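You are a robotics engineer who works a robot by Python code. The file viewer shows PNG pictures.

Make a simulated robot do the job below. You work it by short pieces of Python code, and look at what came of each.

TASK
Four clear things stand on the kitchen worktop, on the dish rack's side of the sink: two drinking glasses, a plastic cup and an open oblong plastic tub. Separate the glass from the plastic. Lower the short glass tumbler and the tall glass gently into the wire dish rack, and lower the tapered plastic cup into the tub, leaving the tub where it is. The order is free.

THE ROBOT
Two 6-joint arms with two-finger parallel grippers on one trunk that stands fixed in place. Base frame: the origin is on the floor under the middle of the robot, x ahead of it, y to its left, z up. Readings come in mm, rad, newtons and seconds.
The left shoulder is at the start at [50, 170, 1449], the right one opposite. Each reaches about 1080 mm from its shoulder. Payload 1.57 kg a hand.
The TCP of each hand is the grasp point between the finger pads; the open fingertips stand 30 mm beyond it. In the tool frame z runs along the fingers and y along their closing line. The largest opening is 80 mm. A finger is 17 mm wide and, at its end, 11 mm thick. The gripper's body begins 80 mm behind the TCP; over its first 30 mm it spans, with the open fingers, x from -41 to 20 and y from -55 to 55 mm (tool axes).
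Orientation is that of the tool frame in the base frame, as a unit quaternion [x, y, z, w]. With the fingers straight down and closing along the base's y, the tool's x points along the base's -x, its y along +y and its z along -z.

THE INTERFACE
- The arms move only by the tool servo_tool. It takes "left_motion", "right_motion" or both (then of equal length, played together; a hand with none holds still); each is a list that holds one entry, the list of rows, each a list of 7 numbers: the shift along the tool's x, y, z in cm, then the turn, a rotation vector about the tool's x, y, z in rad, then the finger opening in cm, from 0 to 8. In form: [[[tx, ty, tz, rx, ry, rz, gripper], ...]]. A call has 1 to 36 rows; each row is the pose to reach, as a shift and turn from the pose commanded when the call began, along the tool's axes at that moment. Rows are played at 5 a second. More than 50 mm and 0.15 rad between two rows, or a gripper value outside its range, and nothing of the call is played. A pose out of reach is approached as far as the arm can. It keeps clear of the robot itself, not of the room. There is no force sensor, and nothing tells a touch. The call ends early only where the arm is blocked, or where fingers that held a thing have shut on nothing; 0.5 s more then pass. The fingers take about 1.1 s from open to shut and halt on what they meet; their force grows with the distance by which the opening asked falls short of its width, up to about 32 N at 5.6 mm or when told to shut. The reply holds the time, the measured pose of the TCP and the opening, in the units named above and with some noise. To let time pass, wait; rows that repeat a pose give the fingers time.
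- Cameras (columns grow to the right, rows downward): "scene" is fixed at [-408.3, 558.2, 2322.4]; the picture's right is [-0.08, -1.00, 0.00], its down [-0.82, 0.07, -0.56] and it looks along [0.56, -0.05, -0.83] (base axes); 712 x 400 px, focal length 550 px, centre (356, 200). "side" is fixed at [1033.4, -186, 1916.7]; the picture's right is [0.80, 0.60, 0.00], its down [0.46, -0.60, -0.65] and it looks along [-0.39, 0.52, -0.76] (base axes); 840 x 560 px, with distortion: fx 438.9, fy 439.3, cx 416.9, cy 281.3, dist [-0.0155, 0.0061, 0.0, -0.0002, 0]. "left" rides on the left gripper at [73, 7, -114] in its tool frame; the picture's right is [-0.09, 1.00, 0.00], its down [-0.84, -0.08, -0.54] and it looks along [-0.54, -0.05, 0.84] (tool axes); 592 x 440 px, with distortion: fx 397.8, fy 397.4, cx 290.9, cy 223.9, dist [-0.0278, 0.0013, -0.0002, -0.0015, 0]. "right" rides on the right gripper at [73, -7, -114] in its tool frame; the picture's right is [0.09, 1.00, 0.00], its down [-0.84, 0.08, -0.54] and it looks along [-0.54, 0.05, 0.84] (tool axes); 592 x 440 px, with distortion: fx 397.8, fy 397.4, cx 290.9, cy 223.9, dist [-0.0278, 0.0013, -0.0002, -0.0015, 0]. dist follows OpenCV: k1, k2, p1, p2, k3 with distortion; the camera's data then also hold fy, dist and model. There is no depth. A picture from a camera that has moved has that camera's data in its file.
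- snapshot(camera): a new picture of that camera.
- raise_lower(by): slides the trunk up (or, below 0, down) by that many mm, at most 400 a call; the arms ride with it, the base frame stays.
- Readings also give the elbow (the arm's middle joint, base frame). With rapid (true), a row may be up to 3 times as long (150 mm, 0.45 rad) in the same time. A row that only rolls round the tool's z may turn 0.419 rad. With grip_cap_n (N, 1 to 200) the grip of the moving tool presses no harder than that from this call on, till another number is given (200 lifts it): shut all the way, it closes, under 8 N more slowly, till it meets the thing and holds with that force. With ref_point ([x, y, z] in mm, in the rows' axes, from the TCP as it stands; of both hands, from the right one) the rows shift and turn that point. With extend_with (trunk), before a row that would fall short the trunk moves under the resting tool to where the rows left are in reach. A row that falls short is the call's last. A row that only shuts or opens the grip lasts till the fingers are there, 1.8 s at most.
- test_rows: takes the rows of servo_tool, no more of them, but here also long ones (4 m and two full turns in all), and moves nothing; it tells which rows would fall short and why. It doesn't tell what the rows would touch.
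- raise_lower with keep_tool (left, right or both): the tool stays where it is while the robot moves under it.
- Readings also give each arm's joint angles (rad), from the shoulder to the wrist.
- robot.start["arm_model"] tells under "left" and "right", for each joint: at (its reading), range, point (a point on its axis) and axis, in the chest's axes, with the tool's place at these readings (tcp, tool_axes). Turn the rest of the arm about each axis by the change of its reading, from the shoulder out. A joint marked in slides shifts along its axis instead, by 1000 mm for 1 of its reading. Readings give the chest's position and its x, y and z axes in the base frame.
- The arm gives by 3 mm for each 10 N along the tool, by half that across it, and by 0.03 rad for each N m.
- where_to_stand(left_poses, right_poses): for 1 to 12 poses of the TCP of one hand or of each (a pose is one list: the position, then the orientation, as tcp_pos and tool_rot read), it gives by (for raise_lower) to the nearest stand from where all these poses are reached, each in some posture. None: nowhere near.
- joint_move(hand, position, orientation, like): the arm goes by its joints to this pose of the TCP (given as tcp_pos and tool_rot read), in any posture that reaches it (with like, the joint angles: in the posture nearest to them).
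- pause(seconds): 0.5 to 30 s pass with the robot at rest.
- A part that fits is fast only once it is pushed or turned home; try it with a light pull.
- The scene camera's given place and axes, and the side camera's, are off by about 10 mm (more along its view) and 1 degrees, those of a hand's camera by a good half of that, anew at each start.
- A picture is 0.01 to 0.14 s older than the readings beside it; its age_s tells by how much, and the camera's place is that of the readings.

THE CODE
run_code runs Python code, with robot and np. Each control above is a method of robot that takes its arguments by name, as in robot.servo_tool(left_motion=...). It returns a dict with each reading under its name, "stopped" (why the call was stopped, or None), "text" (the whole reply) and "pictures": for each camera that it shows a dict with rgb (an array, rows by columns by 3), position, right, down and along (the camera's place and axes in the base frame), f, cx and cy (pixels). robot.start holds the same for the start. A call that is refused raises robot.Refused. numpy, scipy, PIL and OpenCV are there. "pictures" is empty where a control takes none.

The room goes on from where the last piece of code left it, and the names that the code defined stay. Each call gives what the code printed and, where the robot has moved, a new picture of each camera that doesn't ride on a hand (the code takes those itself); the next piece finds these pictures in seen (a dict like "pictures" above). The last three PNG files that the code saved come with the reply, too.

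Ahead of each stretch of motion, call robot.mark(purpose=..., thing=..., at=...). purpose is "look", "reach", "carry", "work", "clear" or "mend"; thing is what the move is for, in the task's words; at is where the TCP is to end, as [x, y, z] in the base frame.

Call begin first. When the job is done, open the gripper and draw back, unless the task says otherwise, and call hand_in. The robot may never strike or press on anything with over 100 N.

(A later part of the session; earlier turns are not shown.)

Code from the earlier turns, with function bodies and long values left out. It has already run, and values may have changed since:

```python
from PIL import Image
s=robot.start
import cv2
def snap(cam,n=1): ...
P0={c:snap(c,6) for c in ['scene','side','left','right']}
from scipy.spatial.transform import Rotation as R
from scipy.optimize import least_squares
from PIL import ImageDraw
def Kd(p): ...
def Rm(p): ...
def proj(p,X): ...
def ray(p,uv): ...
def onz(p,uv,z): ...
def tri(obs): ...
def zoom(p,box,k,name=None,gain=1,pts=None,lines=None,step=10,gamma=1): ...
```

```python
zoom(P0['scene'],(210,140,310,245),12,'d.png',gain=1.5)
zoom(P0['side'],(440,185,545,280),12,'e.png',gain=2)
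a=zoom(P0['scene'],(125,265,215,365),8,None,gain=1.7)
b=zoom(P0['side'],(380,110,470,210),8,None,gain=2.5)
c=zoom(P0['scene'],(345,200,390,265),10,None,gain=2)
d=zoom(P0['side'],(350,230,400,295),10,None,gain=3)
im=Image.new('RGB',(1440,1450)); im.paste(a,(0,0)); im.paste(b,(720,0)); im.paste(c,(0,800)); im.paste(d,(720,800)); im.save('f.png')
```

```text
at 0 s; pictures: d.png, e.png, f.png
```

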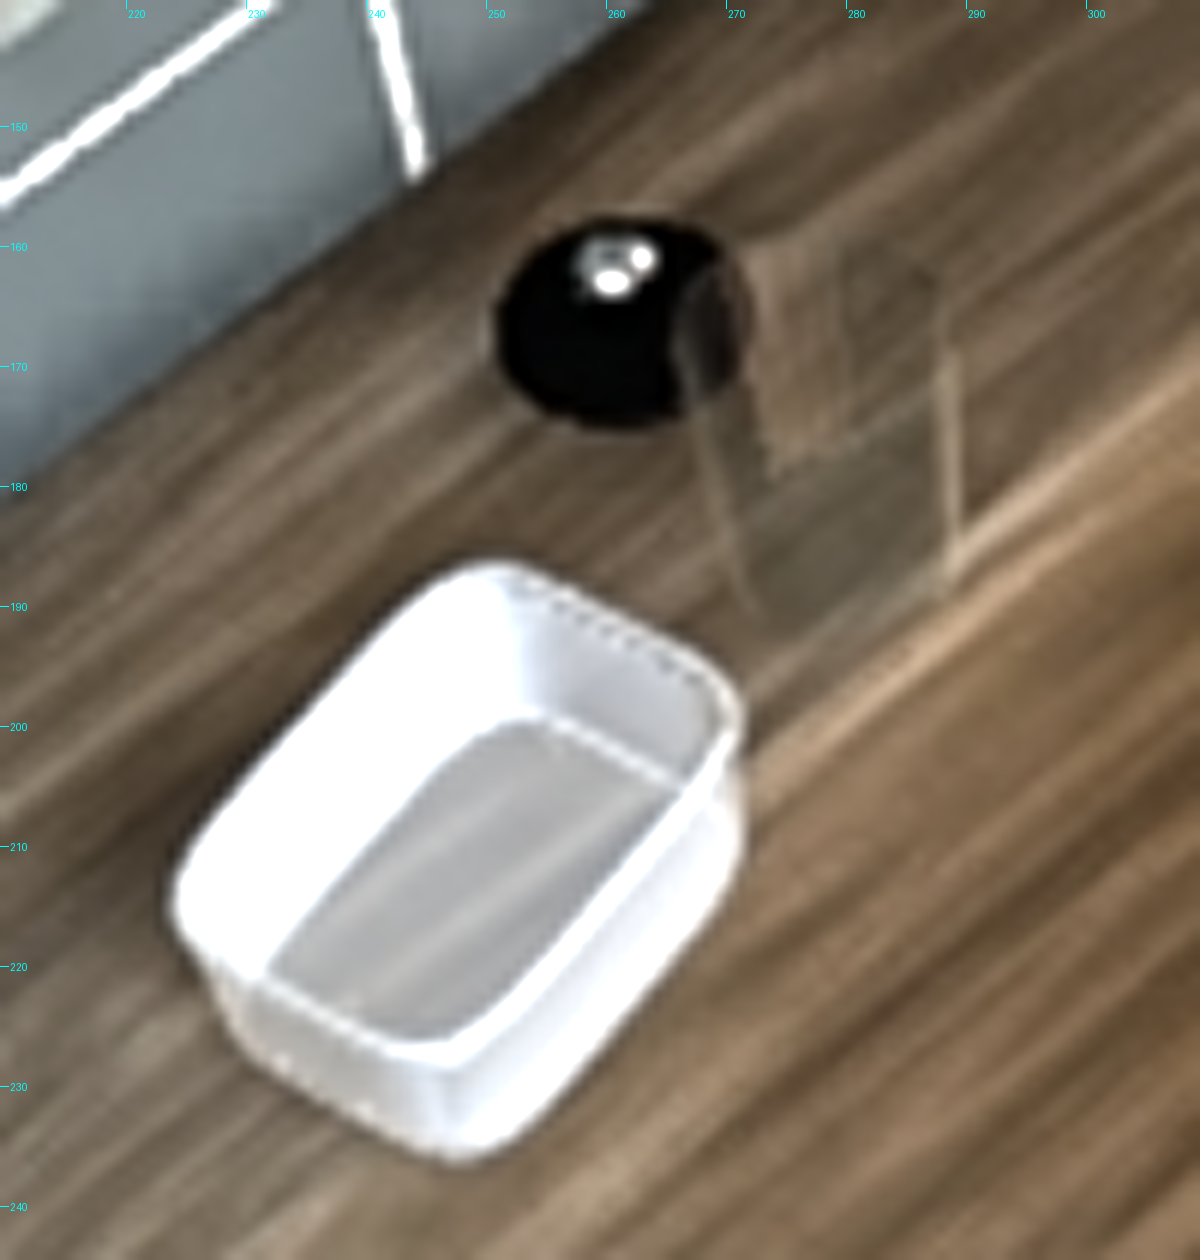

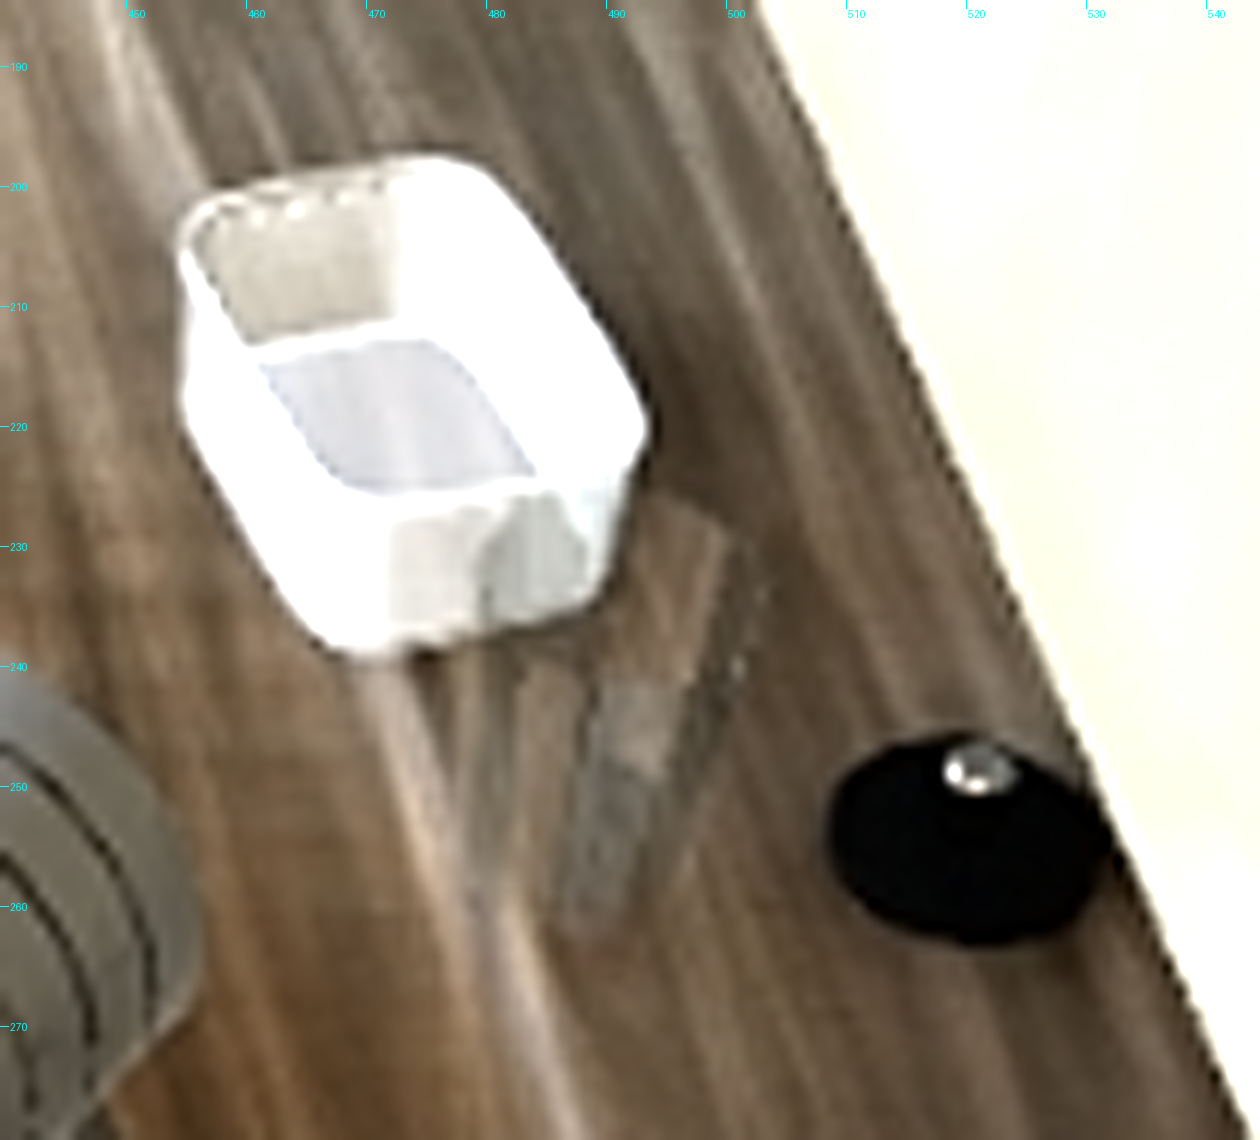

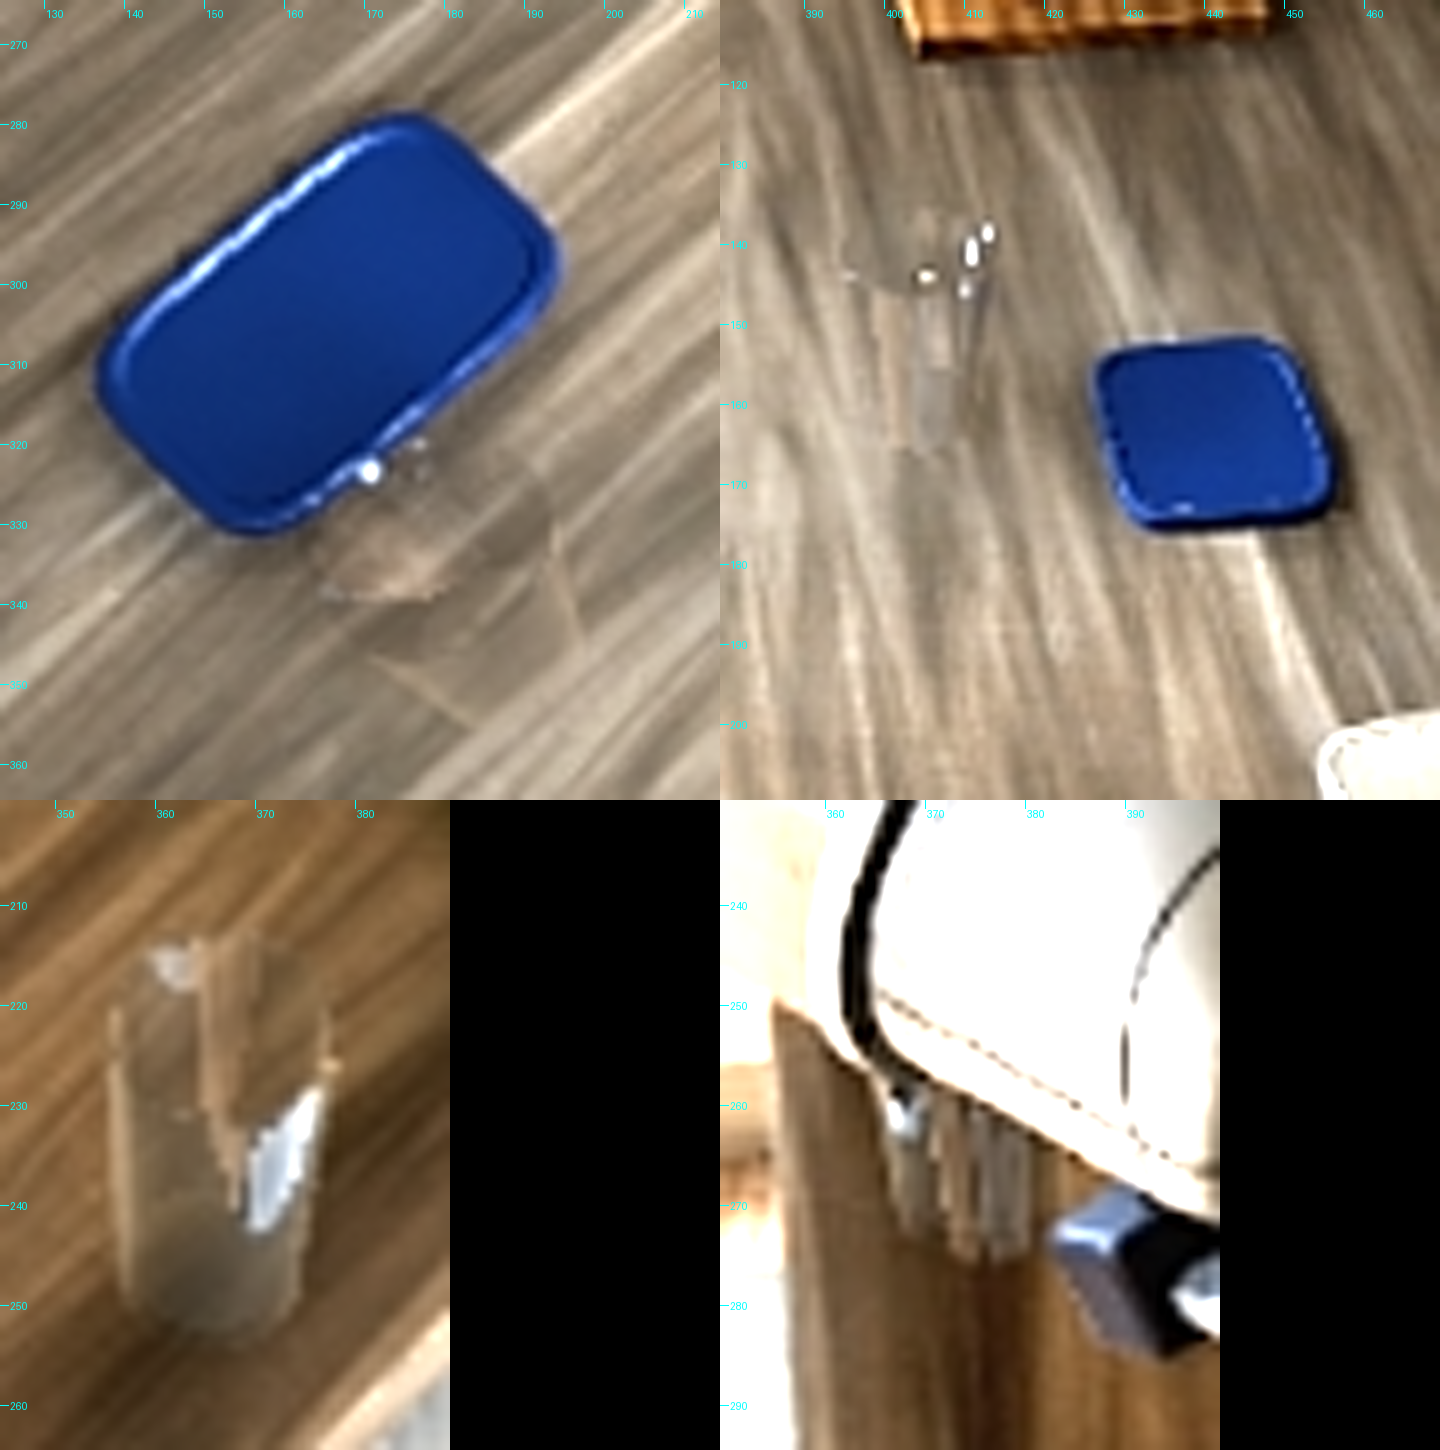

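```python
def Z(x0,y0,k): return lambda X,Y:np.array([x0+X/k-.5,y0+Y/k-.5])
sa=Z(310,40,7); sb=Z(365,290,5); sc_=Z(400,0,7); la=Z(50,0,4); lb=Z(280,0,4); rc=Z(300,40,4)
OBS={
'C1':{'scene':sa(431,428),'side':sb(796,315),'left':lb(1056,764)},
'C2':{'scene':sa(779,122),'side':sb(1060,1011),'left':lb(213,1394)},
'C3':{'scene':sa(1046,768),'side':sb(64,444)},
'C4':{'side':sb(183,1208),'left':la(97,864),'right':rc(333,685)},
'F1':{'scene':sa(522,540),'side':sb(723,490),'left':lb(706,654)},
'F2':{'scene':sa(778,287),'side':sb(901,974),'left':lb(190,1140)},
'F3':{'scene':sa(996,801),'side':sb(159,598)},
'F4':{'side':sb(254,1117),'left':la(368,710)},
'S1':{'scene':sa(130,524),'side':sb(947,252)},
'S2':{'scene':sa(863,1018),'side':sb(84,352)},
'Y1':{'scene':sa(88,752),'side':sb(721,80)},
'Y2':{'scene':sa(221,635),'side':sb(763,215)},
'Y4':{'scene':sa(698,1176),'side':sb(65,150)},
'M1':{'side':sb(872,788),'left':lb(380,1055),'scene':sa(683,338)},
'M2':{'side':sb(185,928),'left':la(424,492),'right':rc(712,365)},
'drain':{'left':la(595,1080),'right':rc(172,931)},
'knob':{'scene':Z(210,140,12)(615,265),'side':Z(440,185,12)(980,768)},
'lid':{'scene':Z(125,265,8)(329,323),'side':Z(380,110,8)(493,432)},
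}
for n,o in OBS.items(): print(n,*tri([(P0[c],uv) for c,uv in o.items()]))
L=np.array(s['left_tcp_pos']);Rr=np.array(s['right_tcp_pos'])
for nm,T in(('L',L),('R',Rr)):
  for sg in (1,-1):
    X=T+[0,45.5*sg,-30]
    print(nm,sg,proj(P0['scene'],X),proj(P0['side'],X))
print(sc_(272,597),sc_(484,588),sc_(1045,563),sc_(1252,558),sb(238,425))
zoom(P0['side'],(210,440,340,560),8,'a.png',gain=1.6)
pts=[proj(P0['left'],L+[dx,dy,-30])[0] for dx in(-8.5,8.5) for dy in(-51,-40,40,51)]
zoom(P0['left'],(130,130,460,260),4,'b.png',pts=pts,step=20)
```

```text
C1 [904.708 406.448 999.979] [array([-1.4, -5.6]), array([-0.9,  4.2]), array([  4.9, -18.9])]
C2 [1132.738  199.11   979.765] [array([-0.2, -6.4]), array([-3.6,  2.3]), array([  3.9, -14.1])]
C3 [658.434 152.267 991.923] [array([-0.9, -0.4]), array([-1.2,  0.5])]
C4 [ 908.384  -63.219 1005.482] [array([1.8, 2.3]), array([-4.2,  0.7]), array([ 4.8, -3.9])]
F1 [912.354 356.463 907.134] [array([-0.9, -4.8]), array([0. , 4.1]), array([  4.3, -16.6])]
F2 [1081.831  200.05   910.833] [array([-0.1, -5.8]), array([-2.2,  3.2]), array([  4.6, -13.6])]
F3 [713.162 150.938 900.537] [array([-0.6, -0.3]), array([-0.8,  0.4])]
F4 [898.98   -8.951 942.736] [array([ 1.3, -0.1]), array([-2.1, -1.5])]
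S1 [929.175 556.178 903.658] [array([-2.3, -2. ]), array([-3.5,  1.8])]
S2 [594.278 234.117 899.156] [array([-0.8, -0.4]), array([-1. ,  0.5])]
Y1 [775.105 582.44  910.924] [array([-1.9, -1.6]), array([-2.5,  1.4])]
Y2 [840.445 513.914 913.168] [array([-1.7, -1.3]), array([-2.3,  1.3])]
Y4 [507.12  322.47  910.881] [array([-0.8, -0.4]), array([-0.9,  0.4])]
M1 [1036.108  259.685  924.625] [array([-1.5,  3.1]), array([  2.6, -16. ]), array([-0.7, -6.2])]
M2 [836.661  27.374 955.792] [array([1.9, 1.2]), array([-3.2, -0.7]), array([ 3.2, -2.8])]
drain [1177.498  -37.973  772.841] [array([0.1, 2.6]), array([ 0.2, -2.6])]
knob [704.018 779.287 942.417] [array([-1.8, -1.6]), array([-2.1,  1.3])]
lid [ 233.66  1025.57   929.696] [array([-0.4, -0.3]), array([-0.3,  0.2])]
L 1 [[438.94   69.939]] [[443.563 341.825]]
L -1 [[469.436  68.217]] [[415.075 375.547]]
R 1 [[552.491  63.759]] [[315.941 491.473]]
R -1 [[582.43   62.067]] [[270.093 545.496]]
[438.357  84.786] [468.643  83.5  ] [548.786  79.929] [578.357  79.214] [412.1 374.5]
at 0 s; pictures: a.png, b.png
```

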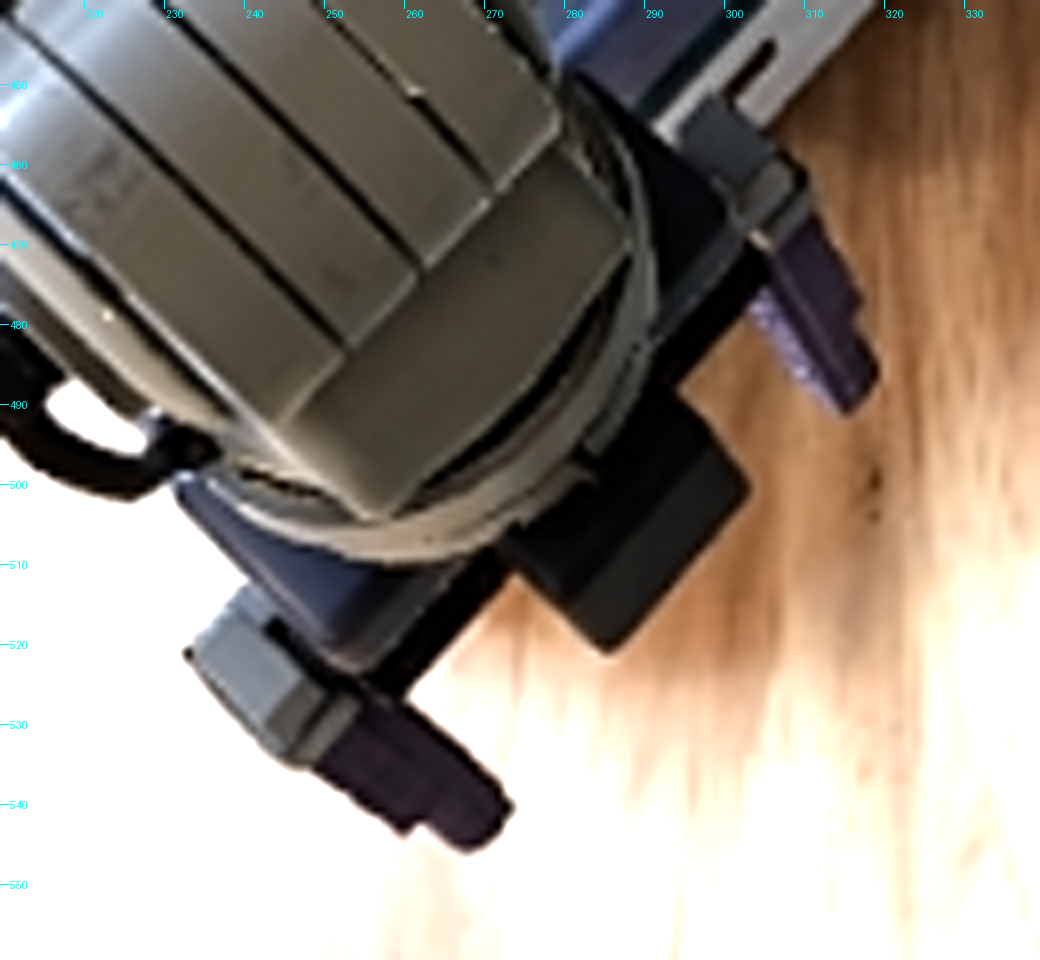

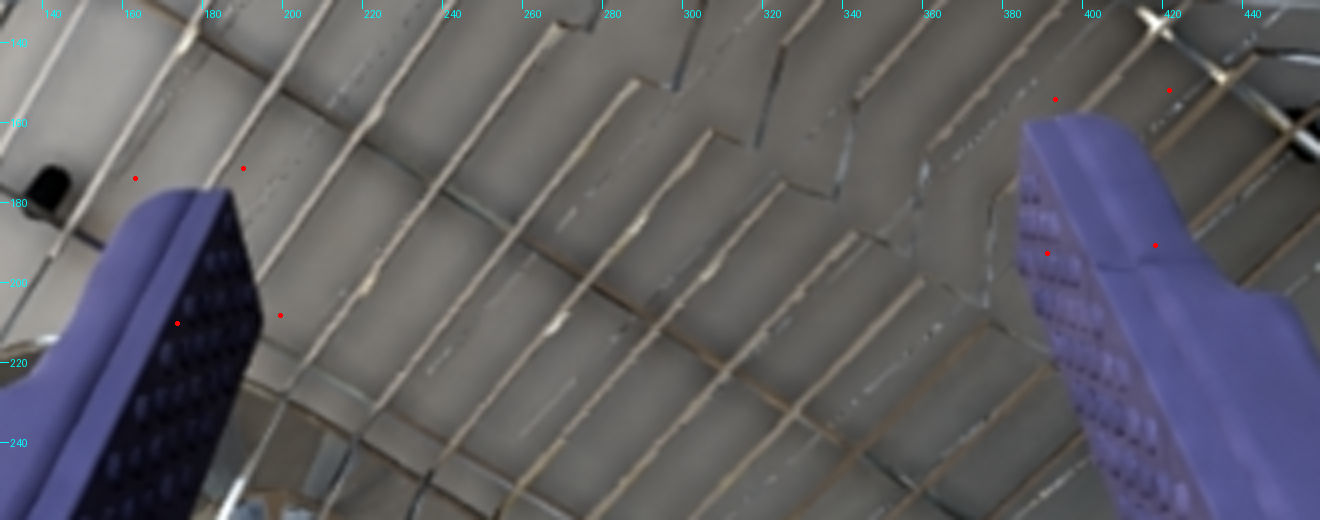

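```python
CAMS=['scene','side','left','right']
COR={c:np.zeros(6) for c in CAMS}
for c in CAMS: P0[c]['cam']=c
def cor(p,x=None):
    if x is None: x=COR[p['cam']]
    M=Rm(p); q=dict(p)
    q['position']=np.array(p['position'])+M.T@x[:3]
    M2=R.from_rotvec(x[3:]).as_matrix().T@M
    q['right'],q['down'],q['along']=M2
    return q
IM={c:P0[c] for c in CAMS}
fz=Z(130,130,4); sr=Z(210,440,8); h2=Z(0,0,2)
FIX=[('scene',L+[0,45.5,-30],sc_(272,592),1),('scene',L+[0,-45.5,-30],sc_(484,583),1),('scene',Rr+[0,45.5,-30],sc_(1046,558),1),('scene',Rr+[0,-45.5,-30],sc_(1253,552),1),
('side',L+[0,-45.5,-30],sb(238,420),1),('side',Rr+[0,45.5,-30],sr(850,385),1.5),('side',Rr+[0,-45.5,-30],sr(480,818),1.5),
('left',L+[-7.5,-40,-30],fz(230,190),2),('left',L+[7.5,-40,-30],fz(262,322),2),('left',L+[-7.5,40,-30],fz(1024,120),2),('left',L+[7.5,40,-30],fz(1019,258),3),
('right',Rr+[-7.5,-40,-30],h2(357,320),2),('right',Rr+[7.5,-40,-30],h2(363,398),3),('right',Rr+[-7.5,40,-30],rc(414,567),2),('right',Rr+[7.5,40,-30],rc(374,712),3)]
SAMEZ=[(['C1','C2','C3','C4'],1),(['F1','F2','F3','F4'],1),(['S1','S2'],1),(['M1','M2'],1),(['Y1','Y2','Y4'],3)]
def BA(verbose=True):
    global PT
    names=list(OBS)
    X0=[tri([(cor(IM[c]),uv) for c,uv in OBS[n].items()])[0] for n in names]
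    x0=np.concatenate([COR[c] for c in CAMS]+X0)
    def f(x):
        cc={c:x[6*i:6*i+6] for i,c in enumerate(CAMS)}; X=dict(zip(names,x[24:].reshape(-1,3)))
        Q={k:cor(p,cc[p['cam']]) for k,p in IM.items()}
        r=[]
        for n in names:
            for c,uv in OBS[n].items(): r+=list((proj(Q[c],X[n])[0]-uv)/(0.6 if IM[c]['cam'] in('scene','side') else 1.2))
        for c,Xf,uv,sg in FIX: r+=list((proj(Q[c],Xf)[0]-uv)/sg)
        for c in CAMS:
            k=1 if c in('scene','side') else .5
            r+=list(cc[c][:3]/(np.array([10,10,15])*k))+list(cc[c][3:]/(0.0175*k))
        for g,sg in SAMEZ:
            z=np.array([X[n][2] for n in g]); r+=list((z-z.mean())/sg)
        return np.array(r)
    o=least_squares(f,x0,x_scale='jac',loss='soft_l1',f_scale=2)
    for i,c in enumerate(CAMS): COR[c]=o.x[6*i:6*i+6]; print(c,COR[c][:3],np.degrees(COR[c][3:]))
    PT=dict(zip(names,o.x[24:].reshape(-1,3)))
    if verbose:
        for n in names: print(n,PT[n].round(1),[(c,(proj(cor(IM[c]),PT[n])[0]-uv).round(1).tolist()) for c,uv in OBS[n].items()])
        for c,Xf,uv,sg in FIX: print(c,(proj(cor(IM[c]),Xf)[0]-uv).round(1))
    print('cost',o.cost)
BA()
```

```text
scene [-18.953   6.09  -17.04 ] [ 1.229  0.777 -0.844]
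side [-8.189 -7.903  1.965] [-1.132  1.012  0.15 ]
left [ 3.941 -3.066 -4.354] [-0.792 -0.533 -0.095]
right [-2.099 -5.545 15.203] [-0.442  0.518 -0.371]
C1 [ 921.6  403.1 1007. ] [('scene', [-1.4, 1.0]), ('side', [0.5, 1.3]), ('left', [-0.5, -1.4])]
C2 [1147.2  191.3 1002.8] [('scene', [0.9, -0.6]), ('side', [-0.2, -0.8]), ('left', [-0.2, 3.1])]
C3 [ 683.   143.  1006.2] [('scene', [-0.9, 2.7]), ('side', [0.1, 1.1])]
C4 [ 912.8  -67.3 1003. ] [('side', [-0.2, -0.2]), ('left', [-1.9, 0.7]), ('right', [1.4, 1.1])]
F1 [926.2 346.8 928.7] [('scene', [0.5, -0.5]), ('side', [-0.3, -0.3]), ('left', [0.6, 0.5])]
F2 [1097.2  192.9  929.6] [('scene', [0.3, 0.4]), ('side', [-0.1, 0.3]), ('left', [1.4, 0.2])]
F3 [739.4 138.7 929.2] [('scene', [0.5, 0.0]), ('side', [0.3, -0.2])]
F4 [908.3 -15.2 929.9] [('side', [0.1, 0.4]), ('left', [0.7, -1.2])]
S1 [956.1 545.3 919. ] [('scene', [-0.2, -0.1]), ('side', [-0.1, 0.1])]
S2 [623.2 222.4 918.9] [('scene', [-0.2, -0.2]), ('side', [-0.2, 0.0])]
Y1 [803.3 572.  922.3] [('scene', [0.0, -0.2]), ('side', [-0.1, -0.1])]
Y2 [867.5 503.  926.4] [('scene', [0.3, 0.7]), ('side', [0.4, 0.0])]
Y4 [537.  311.4 923.4] [('scene', [-0.2, -0.2]), ('side', [-0.3, 0.0])]
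M1 [1051.1  252.2  944.1] [('side', [0.2, -0.4]), ('left', [-0.9, -0.5]), ('scene', [-0.0, -0.6])]
M2 [842.9  24.3 944.5] [('side', [0.2, -0.1]), ('left', [0.2, 0.2]), ('right', [-0.5, -0.6])]
drain [1169.9  -38.1  786.4] [('left', [-0.0, -0.3]), ('right', [-0.0, 0.3])]
knob [733.2 773.4 943. ] [('scene', [0.0, 0.0]), ('side', [0.0, -0.0])]
lid [ 262.  1029.   907.9] [('scene', [0.1, 0.1]), ('side', [0.2, -0.1])]
scene [-0.1 -0.9]
scene [-0.5 -0.8]
scene [ 0.3 -0.1]
scene [-0.1 -0.4]
side [-0.  -2.4]
side [-1.4  0.1]
side [-0.3  0.3]
left [0.9 0.1]
left [ 1.2 -1.8]
left [-0.7  1.2]
left [-0.6 -0.5]
right [0.5 0.9]
right [-0.4 -0.9]
right [-0.9 -0.6]
right [-0.8 -2. ]
cost 51.25691197917145
at 0 s; pictures: none, as the robot has not moved
```

```python
SAMEZ=[(['C1','C3'],1),(['C2','C4'],1),(['F1','F2','F3','F4'],1.5),(['S1','S2'],1),(['M1','M2'],1),(['Y1','Y2','Y4'],3)]
BA()
```

```text
scene [ -5.161  -6.051 -21.223] [ 0.848  0.321 -0.83 ]
side [-3.899 -4.937 -2.95 ] [-0.754  0.707  0.125]
left [ 2.323 -1.63  -4.562] [-0.324 -0.007  0.249]
right [-2.462 -4.225 15.41 ] [ 0.136  0.659 -0.359]
C1 [ 917.   400.8 1017.7] [('scene', [-0.2, -0.4]), ('side', [-0.6, 0.2]), ('left', [0.4, 0.4])]
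C2 [1148.   195.1  995.6] [('scene', [0.2, 0.4]), ('side', [-0.1, 0.1]), ('left', [0.7, 0.9])]
C3 [ 683.2  142.  1018.2] [('scene', [0.0, 0.3]), ('side', [0.1, 0.1])]
C4 [912.5 -65.8 995.8] [('side', [0.2, 0.4]), ('left', [-0.4, -0.3]), ('right', [0.9, -0.3])]
F1 [924.3 349.8 928.6] [('scene', [0.1, -0.2]), ('side', [-0.0, -0.1]), ('left', [0.0, -0.0])]
F2 [1095.4  195.6  929. ] [('scene', [0.2, 0.4]), ('side', [-0.2, 0.2]), ('left', [1.1, 0.9])]
F3 [737.2 140.1 929.4] [('scene', [0.4, 0.5]), ('side', [0.4, -0.0])]
F4 [906.6 -12.9 928.9] [('side', [0.2, -0.0]), ('left', [-0.3, -0.2])]
S1 [952.9 547.1 922.4] [('scene', [-0.2, -0.2]), ('side', [-0.2, 0.1])]
S2 [620.6 223.2 922.4] [('scene', [-0.1, -0.1]), ('side', [-0.1, 0.0])]
Y1 [799.9 573.1 926.8] [('scene', [-0.0, -0.3]), ('side', [-0.1, -0.1])]
Y2 [864.4 504.4 930.4] [('scene', [0.2, 0.5]), ('side', [0.4, -0.0])]
Y4 [534.1 311.7 928.3] [('scene', [-0.2, -0.1]), ('side', [-0.2, 0.1])]
M1 [1049.7  255.3  942.3] [('side', [0.2, -0.1]), ('left', [-1.0, -0.8]), ('scene', [-0.3, -0.3])]
M2 [841.   26.3 942.1] [('side', [0.3, -0.1]), ('left', [-0.5, 0.0]), ('right', [-0.0, -0.2])]
drain [1171.1  -35.4  775.9] [('left', [-0.0, -0.4]), ('right', [-0.0, 0.4])]
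knob [729.3 773.9 949.2] [('scene', [-0.0, -0.0]), ('side', [-0.0, 0.0])]
lid [ 257.1 1027.3  918.8] [('scene', [0.1, 0.1]), ('side', [0.2, -0.1])]
scene [-0.4 -0.6]
scene [-0.7 -0.5]
scene [ 0.5 -0.1]
scene [ 0.2 -0.4]
side [-0.1 -1.6]
side [-1.4 -0.1]
side [-0.3 -0.5]
left [0.9 0.5]
left [ 1.1 -1.3]
left [-1.1  0.6]
left [-0.9 -1.1]
right [0.5 1.1]
right [-0.5 -0.5]
right [-0.9 -0.3]
right [-0.7 -1.4]
cost 17.805241281262433
at 0 s; pictures: none, as the robot has not moved
```

```python
Q={c:cor(P0[c]) for c in CAMS}
def wid(p,X,px): 
    return px*((X-p['position'])@p['along'])/p['f']
for n,a,b,wa,wb in [('Abot',(365.5,246.5),(373.5,270),18.5,14),('Btop',(277.3,168.5),(491.5,233.5),24,24),('Bbot',(280,187),(487,256),19,19),('Ctop',(178.5,331),(404,140.5),31,20),('Cbot',(188,348),(403.5,162),19,12)]:
    X,e=tri([(Q['scene'],a),(Q['side'],b)]); print(n,X,e,wid(Q['scene'],X,wa),wid(Q['side'],X,wb))
for z in (1000,1020,1040,1060): print(z,onz(Q['scene'],(366.5,222),z))
def circ(c,r,z,n=48):
    t=np.linspace(0,2*np.pi,n+1); return np.c_[c[0]+r*np.cos(t),c[1]+r*np.sin(t),np.full(n+1,z)]
# orthographic map
def ortho(p,z,x0,x1,y0,y1,k=1.0):
    xs=np.arange(x1,x0,-1/k); ys=np.arange(y1,y0,-1/k)
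    XX,YY=np.meshgrid(xs,ys,indexing='ij')
    X=np.c_[XX.ravel(),YY.ravel(),np.full(XX.size,z)]
    Y=(X-np.array(p['position']))@Rm(p).T
    K,d=Kd(p); x=Y[:,0]/Y[:,2]; y=Y[:,1]/Y[:,2]; r2=x*x+y*y
    g=1+d[0]*r2+d[1]*r2*r2
    u=K[0,0]*(x*g+2*d[2]*x*y+d[3]*(r2+2*x*x))+K[0,2]; v=K[1,1]*(y*g+d[2]*(r2+2*y*y)+2*d[3]*x*y)+K[1,2]
    u[Y[:,2]<=0]=-9
    return cv2.remap(p['rgb'],u.reshape(XX.shape).astype(np.float32),v.reshape(XX.shape).astype(np.float32),cv2.INTER_CUBIC)
def grid(a,x0,x1,y0,y1,k=1.0,st=100,gain=1):
    im=Image.fromarray(np.clip(a*float(gain),0,255).astype(np.uint8)); d=ImageDraw.Draw(im)
    for x in range(int(np.ceil(x0/st))*st,x1,st):
        d.text((0,(x1-x)*k),str(x),fill=(0,255,255))
        for y in range(int(np.ceil(y0/st))*st,y1,st):
            u,v=(y1-y)*k,(x1-x)*k; d.line([u-3,v,u+3,v],fill=(0,255,255)); d.line([u,v-3,u,v+3],fill=(0,255,255)); d.text((u,0),str(y),fill=(0,255,255))
    return im
grid(ortho(Q['scene'],918,-200,1400,-500,1400,.7),-200,1400,-500,1400,.7,gain=1.3).save('a.png')
grid(ortho(Q['side'],918,-200,1400,-500,1400,.7),-200,1400,-500,1400,.7,gain=1.7).save('b.png')
```

```text
Abot [404.679 454.324 919.837] [array([1.3, 0.7]), array([ 1.3, -0.6])] 55.20782719561485 42.65358196441469
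Btop [ 647.898  713.488 1011.831] [array([-0.2, -0.1]), array([-0.2,  0.1])] 73.81534471820876 71.61421419073783
Bbot [647.908 714.018 914.547] [array([0.1, 0.1]), array([ 0.2, -0.1])] 61.19147082838016 59.933292771746295
Ctop [ 137.497  953.39  1011.699] [array([1. , 0.8]), array([ 0.7, -0.5])] 78.19867437040094 74.14720870793782
Cbot [130.557 953.869 913.139] [array([0.3, 0.2]), array([ 0.2, -0.1])] 50.58146603212317 46.63158765324134
1000 [ 442.702  454.337 1000.   ]
1020 [ 429.936  455.968 1020.   ]
1040 [ 417.17   457.599 1040.   ]
1060 [ 404.404  459.231 1060.   ]
at 0 s; pictures: a.png, b.png
```

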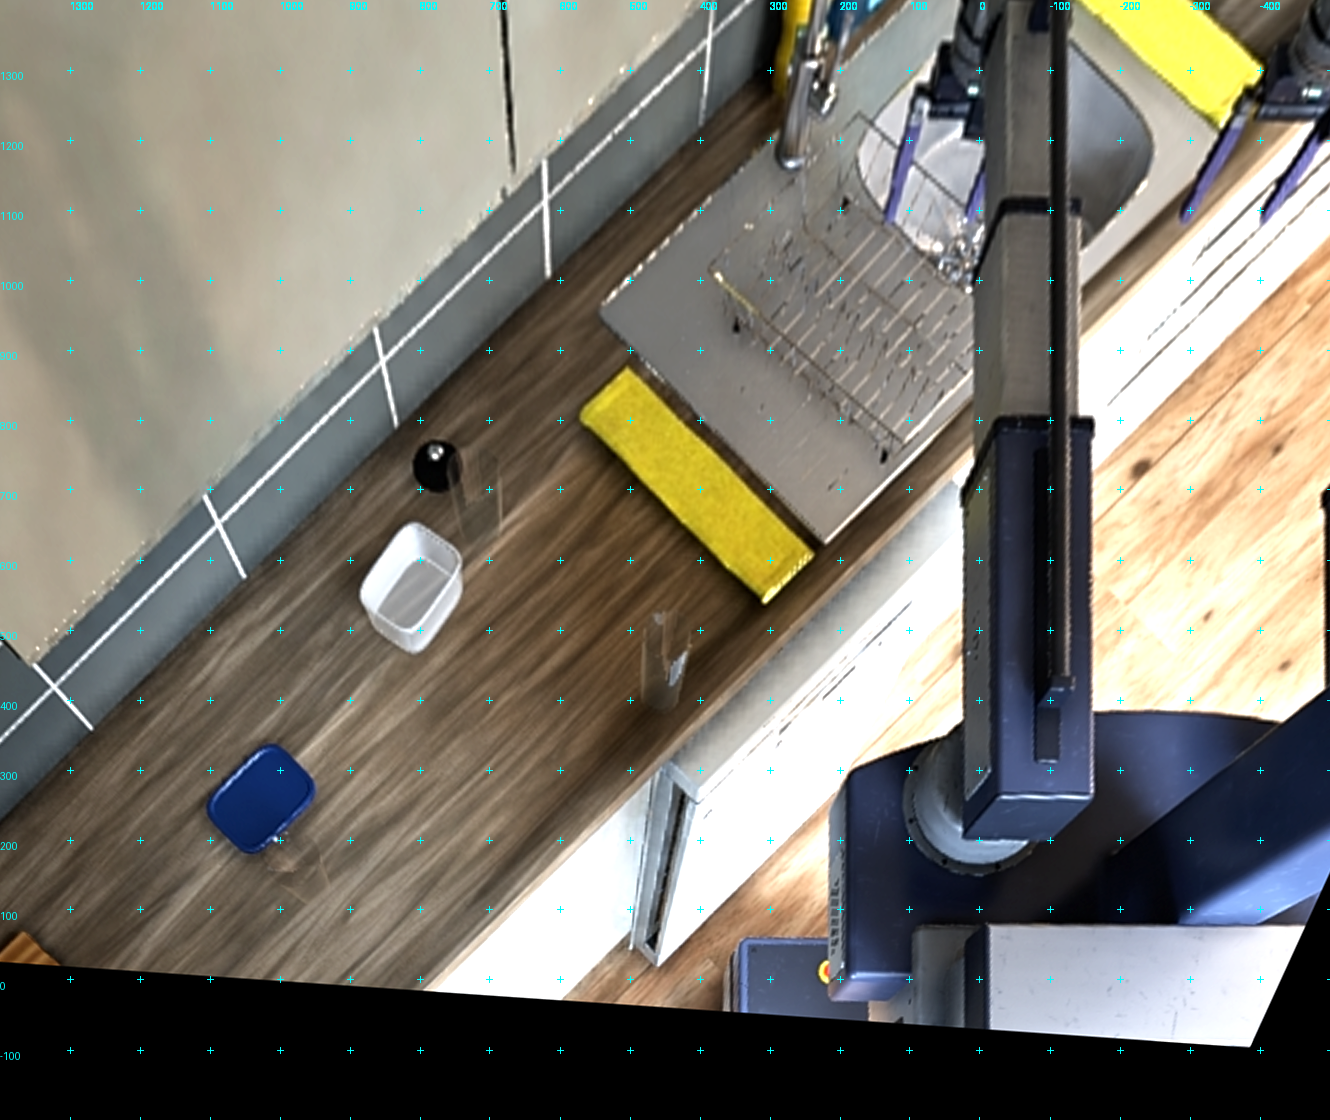

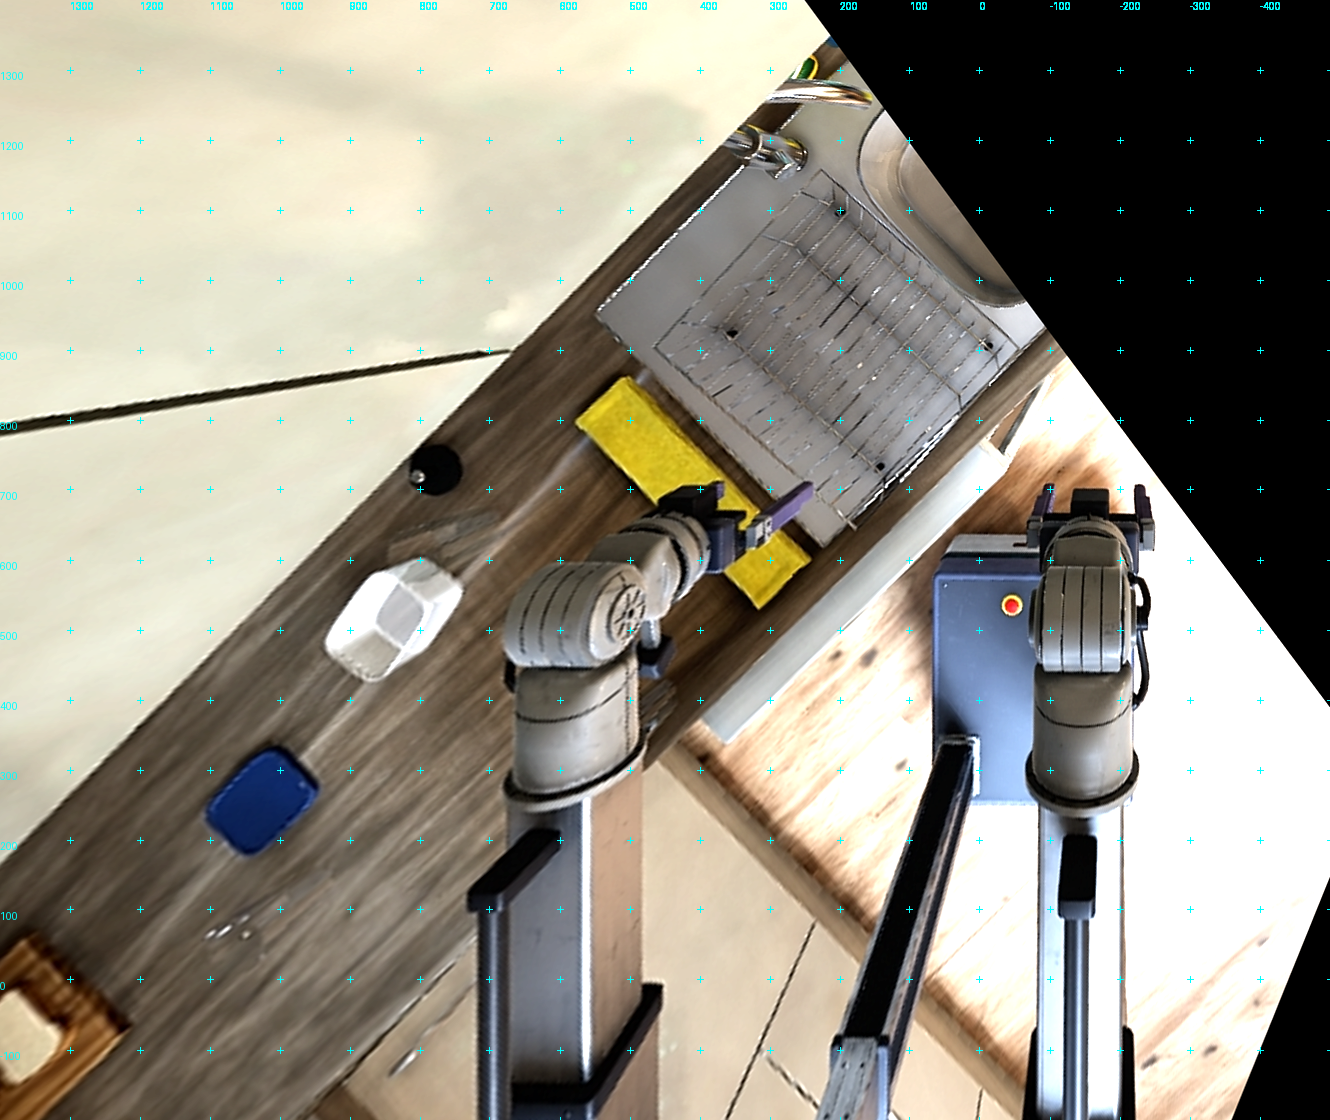

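```python
print('cab',tri([(Q['scene'],(294.5,78)),(Q['side'],(555.5,302))]))
O=PT['F3'][:2].copy()
U=(PT['F4']-PT['F3']+PT['F2']-PT['F1'])[:2]; V=(PT['F1']-PT['F3']+PT['F2']-PT['F4'])[:2]
print(np.degrees(np.arctan2(U[1],U[0])),np.degrees(np.arctan2(V[1],V[0])))
ang=(np.arctan2(U[1],U[0])+np.arctan2(V[1],V[0])-np.pi/2)/2
U=np.array([np.cos(ang),np.sin(ang)]);V=np.array([-U[1],U[0]])
def remapX(p,X,shape):
    Y=(X-np.array(p['position']))@Rm(p).T
    K,d=Kd(p); x=Y[:,0]/Y[:,2]; y=Y[:,1]/Y[:,2]; r2=x*x+y*y
    g=1+d[0]*r2+d[1]*r2*r2
    u=K[0,0]*(x*g+2*d[2]*x*y+d[3]*(r2+2*x*x))+K[0,2]; v=K[1,1]*(y*g+d[2]*(r2+2*y*y)+2*d[3]*x*y)+K[1,2]
    u[Y[:,2]<=0]=-9
    return cv2.remap(p['rgb'],u.reshape(shape).astype(np.float32),v.reshape(shape).astype(np.float32),cv2.INTER_CUBIC)
def rackmap(p,z,k=3,gain=1,u0=-60,u1=290,v0=-60,v1=340):
    us=np.arange(u0,u1,1/k); vs=np.arange(v1,v0,-1/k); UU,VV=np.meshgrid(us,vs)
    X=np.c_[O+UU.reshape(-1,1)*U+VV.reshape(-1,1)*V,np.full(UU.size,z)]
    a=remapX(p,X,UU.shape)
    im=Image.fromarray(np.clip(a*float(gain),0,255).astype(np.uint8)); d=ImageDraw.Draw(im)
    for u in range(u0,u1,20): d.line([(u-u0)*k,0,(u-u0)*k,8],fill=(0,255,255)); d.text(((u-u0)*k,8),str(u),fill=(0,255,255))
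    for v in range(v0,v1,20): d.line([0,(v1-v)*k,8,(v1-v)*k],fill=(0,255,255)); d.text((8,(v1-v)*k-5),str(v),fill=(0,255,255))
    return im
rackmap(Q['left'],945,gain=1.2).save('a.png'); rackmap(Q['side'],945,gain=1.8).save('b.png')
for n in PT: print(n,((PT[n][:2]-O)@np.c_[U,V]).round(1),PT[n][2].round(1))
```

```text
cab (array([ 939.169,  614.163, 1058.97 ]), [array([12.1, 11.2]), array([ 18. , -11.9])])
-42.05331931059274 48.05021697354246
C1 [-40.9 314. ] 1017.7
C2 [268.5 315.8] 995.6
C3 [-41.4 -34.7] 1018.2
C4 [268.  -35.7] 995.8
F1 [ -1.3 281. ] 928.6
F2 [229.1 280.9] 929.0
F3 [0. 0.] 929.4
F4 [228.2  -0.3] 928.9
S1 [-112.1  446.7] 922.4
S2 [-142.3  -16.3] 922.4
Y1 [-243.2  363.7] 926.8
Y2 [-149.3  355.8] 930.4
Y4 [-265.7   -8.4] 928.3
M1 [155.2 294.7] 942.3
M2 [153.2 -15.1] 942.1
drain [439.9 159.9] 775.9
knob [-430.   465.6] 949.2
lid [-950.4  338. ] 918.8
at 0 s; pictures: a.png, b.png
```

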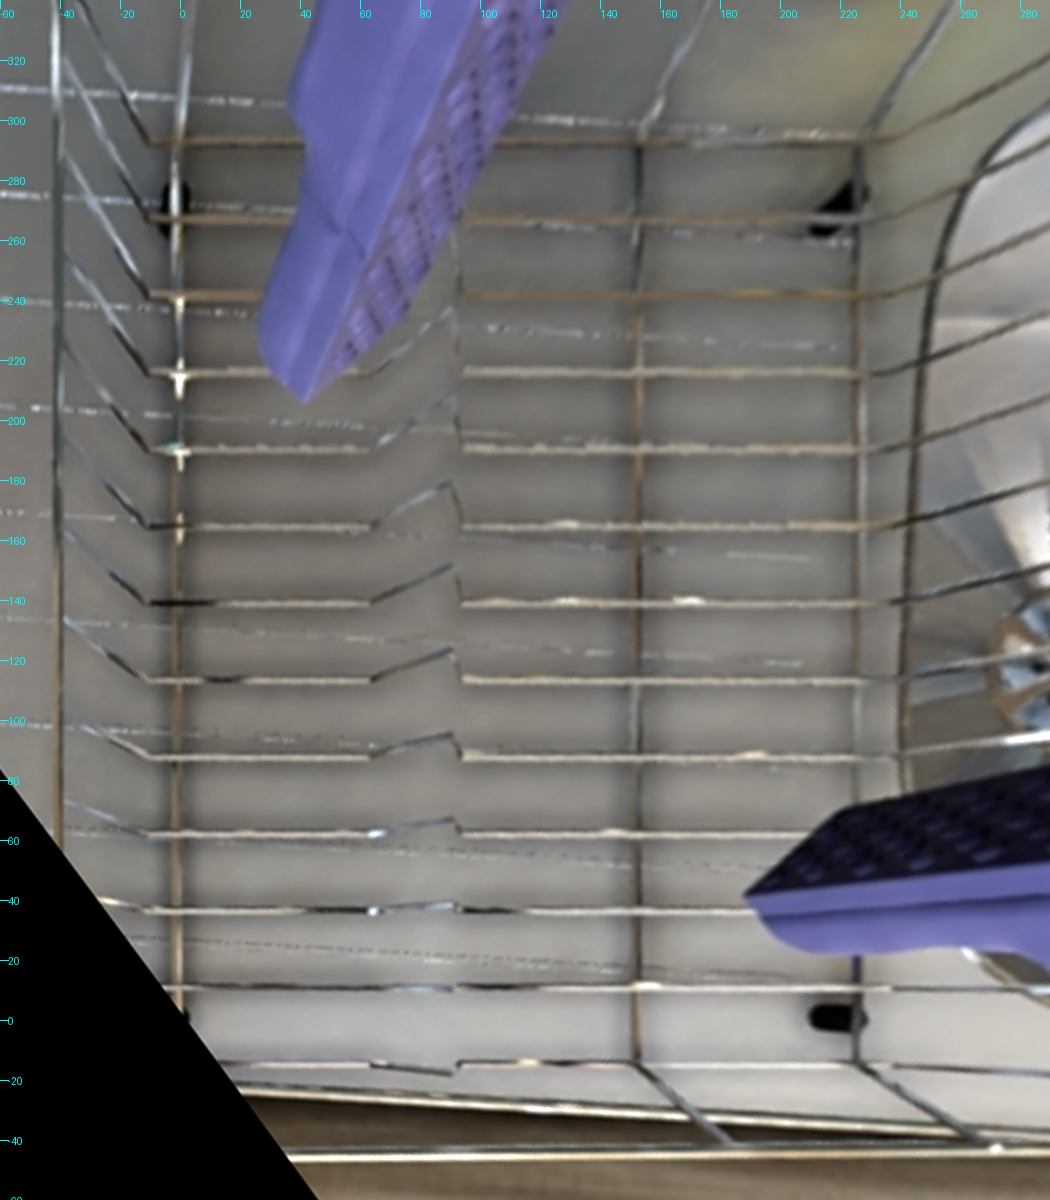

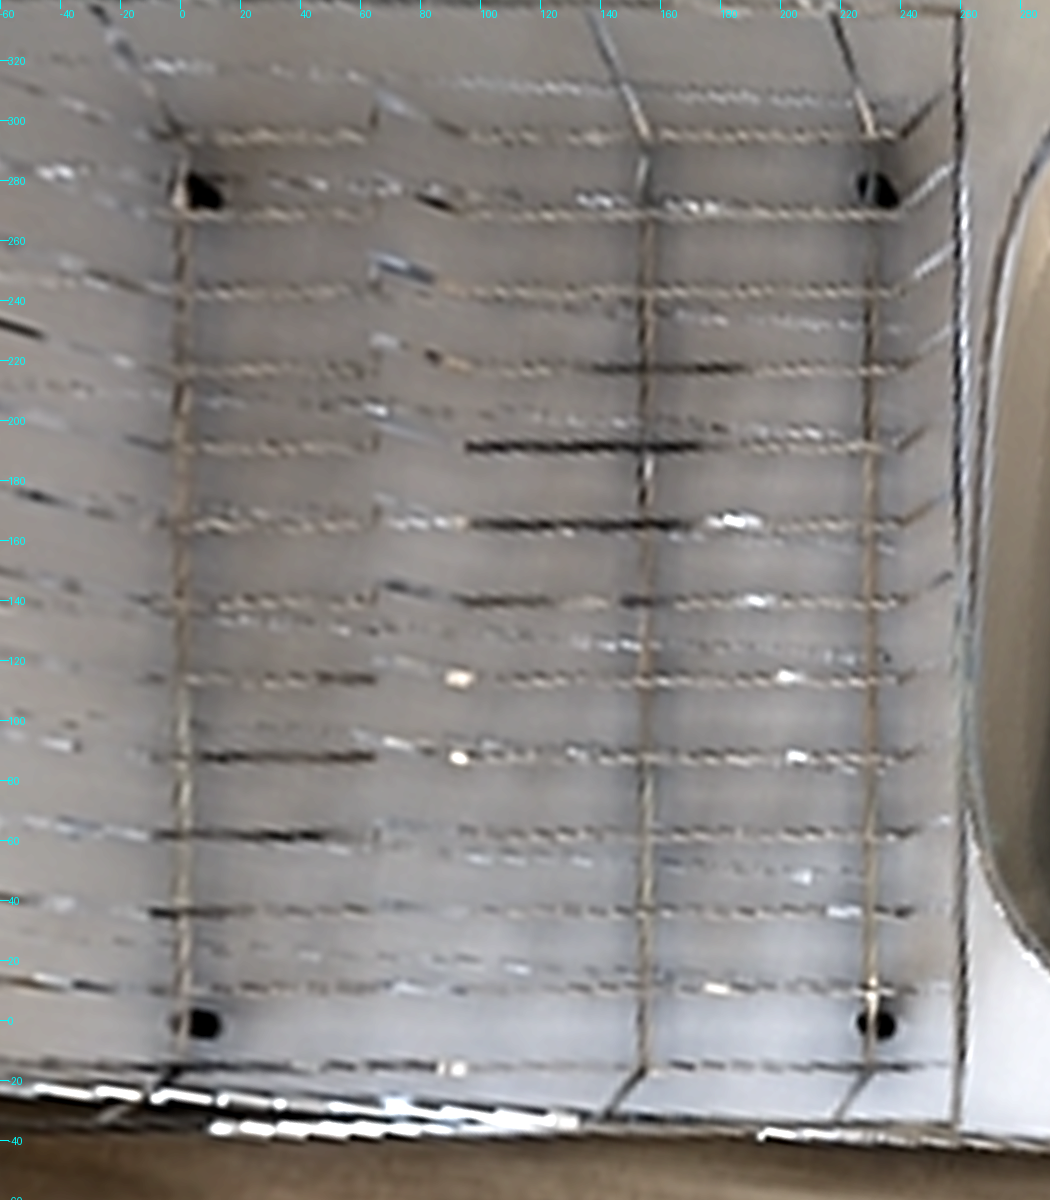

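```python
def vz(p,uv):
    d=ray(p,uv); o=p['position']; return np.array([(o[:2]-O)@V,o[2]]),np.array([d[:2]@V,d[2]])
# counter axes
Vc=(PT['S1']-PT['S2'])[:2]; Vc/=np.linalg.norm(Vc); print(np.degrees(np.arctan2(Vc[1],Vc[0])))
def vz(p,uv):
    d=ray(p,uv); o=p['position']; return np.array([o[:2]@Vc,o[2]]),np.array([d[:2]@Vc,d[2]])
for a,b in [((294.5,78),(555.5,302)),((62,250),(461,84))]:
    o1,d1=vz(Q['scene'],a);o2,d2=vz(Q['side'],b)
    t=np.linalg.solve(np.c_[d1,-d2],o2-o1); print('cab edge',o1+t[0]*d1)
for n,p in dict(A=(405,457),B=(648,714),C=(134,954),tub=(540,810),rack=(940,130),tap=(1170,270)).items(): print(n,np.dot(p,Vc),np.hypot(p[0]-50,p[1]-170),np.degrees(np.arctan2(p[1]-170,p[0]-50)))
SH=np.array([50.,170.])
R0=R.from_quat([0,1,0,0])
def ori(yaw,tilt=0):
    # yaw (deg) of the outward direction; tilt (deg): fingers lean outward
    return R.from_euler('z',yaw,degrees=True)*R.from_euler('y',-tilt,degrees=True)*R0
print(ori(0,20).as_matrix())
def pol(p): return np.hypot(p[0]-SH[0],p[1]-SH[1]),np.degrees(np.arctan2(p[1]-SH[1],p[0]-SH[0]))
def unpol(r,a,z): return np.array([SH[0]+r*np.cos(np.radians(a)),SH[1]+r*np.sin(np.radians(a)),z])
CMD={'p':L.copy(),'R':R0,'g':8.0}
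def rows_of(path):
    out=[]
    for p,Ro,g in path:
        out.append([*(CMD['R'].inv().apply(np.array(p)-CMD['p'])/10),*(CMD['R'].inv()*Ro).as_rotvec(),g])
    return [[list(map(float,r)) for r in out]]
def ease(n):
    t=np.arange(1,n+1)/n; return (1-np.cos(np.pi*t))/2
tg=np.array([405,457,1190.])
path=[(CMD['p']+(tg-CMD['p'])*[e,e,e*e],ori(39*e),8.0) for e in ease(18)]
r=robot.test_rows(left_motion=rows_of(path)); print(r['text'])
```

```text
44.26796881353828
cab edge [ 849.314 1441.935]
cab edge [ 855.287 1422.013]
A 609.0065299407665 456.5019167539168 38.95383122656365
B 962.4045887265587 808.4182086024534 42.292758993578296
C 761.8615068455501 788.4871590584086 83.8844964337146
tub 952.0770636721466 806.0397012554655 52.56142842766696
rack 763.8600453441079 890.8984229416955 -2.573359463176823
tap 1026.281261193428 1124.4554237496477 5.10216525235819
[[-0.94   0.     0.342]
 [ 0.     1.     0.   ]
 [-0.342  0.    -0.94 ]]
left hand would fall short: row 6, 7, 8, 9, 10, 11, 12, 13, 14, 15, 16, 17, 18 (row 6: the arm can't take that pose from this posture; short by 23.0 mm and 0.035 rad; no clear posture reaches the last pose from here; with extend_with the robot looks for a place from which the rows are in reach)
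at 0 s; pictures: scene, side
```

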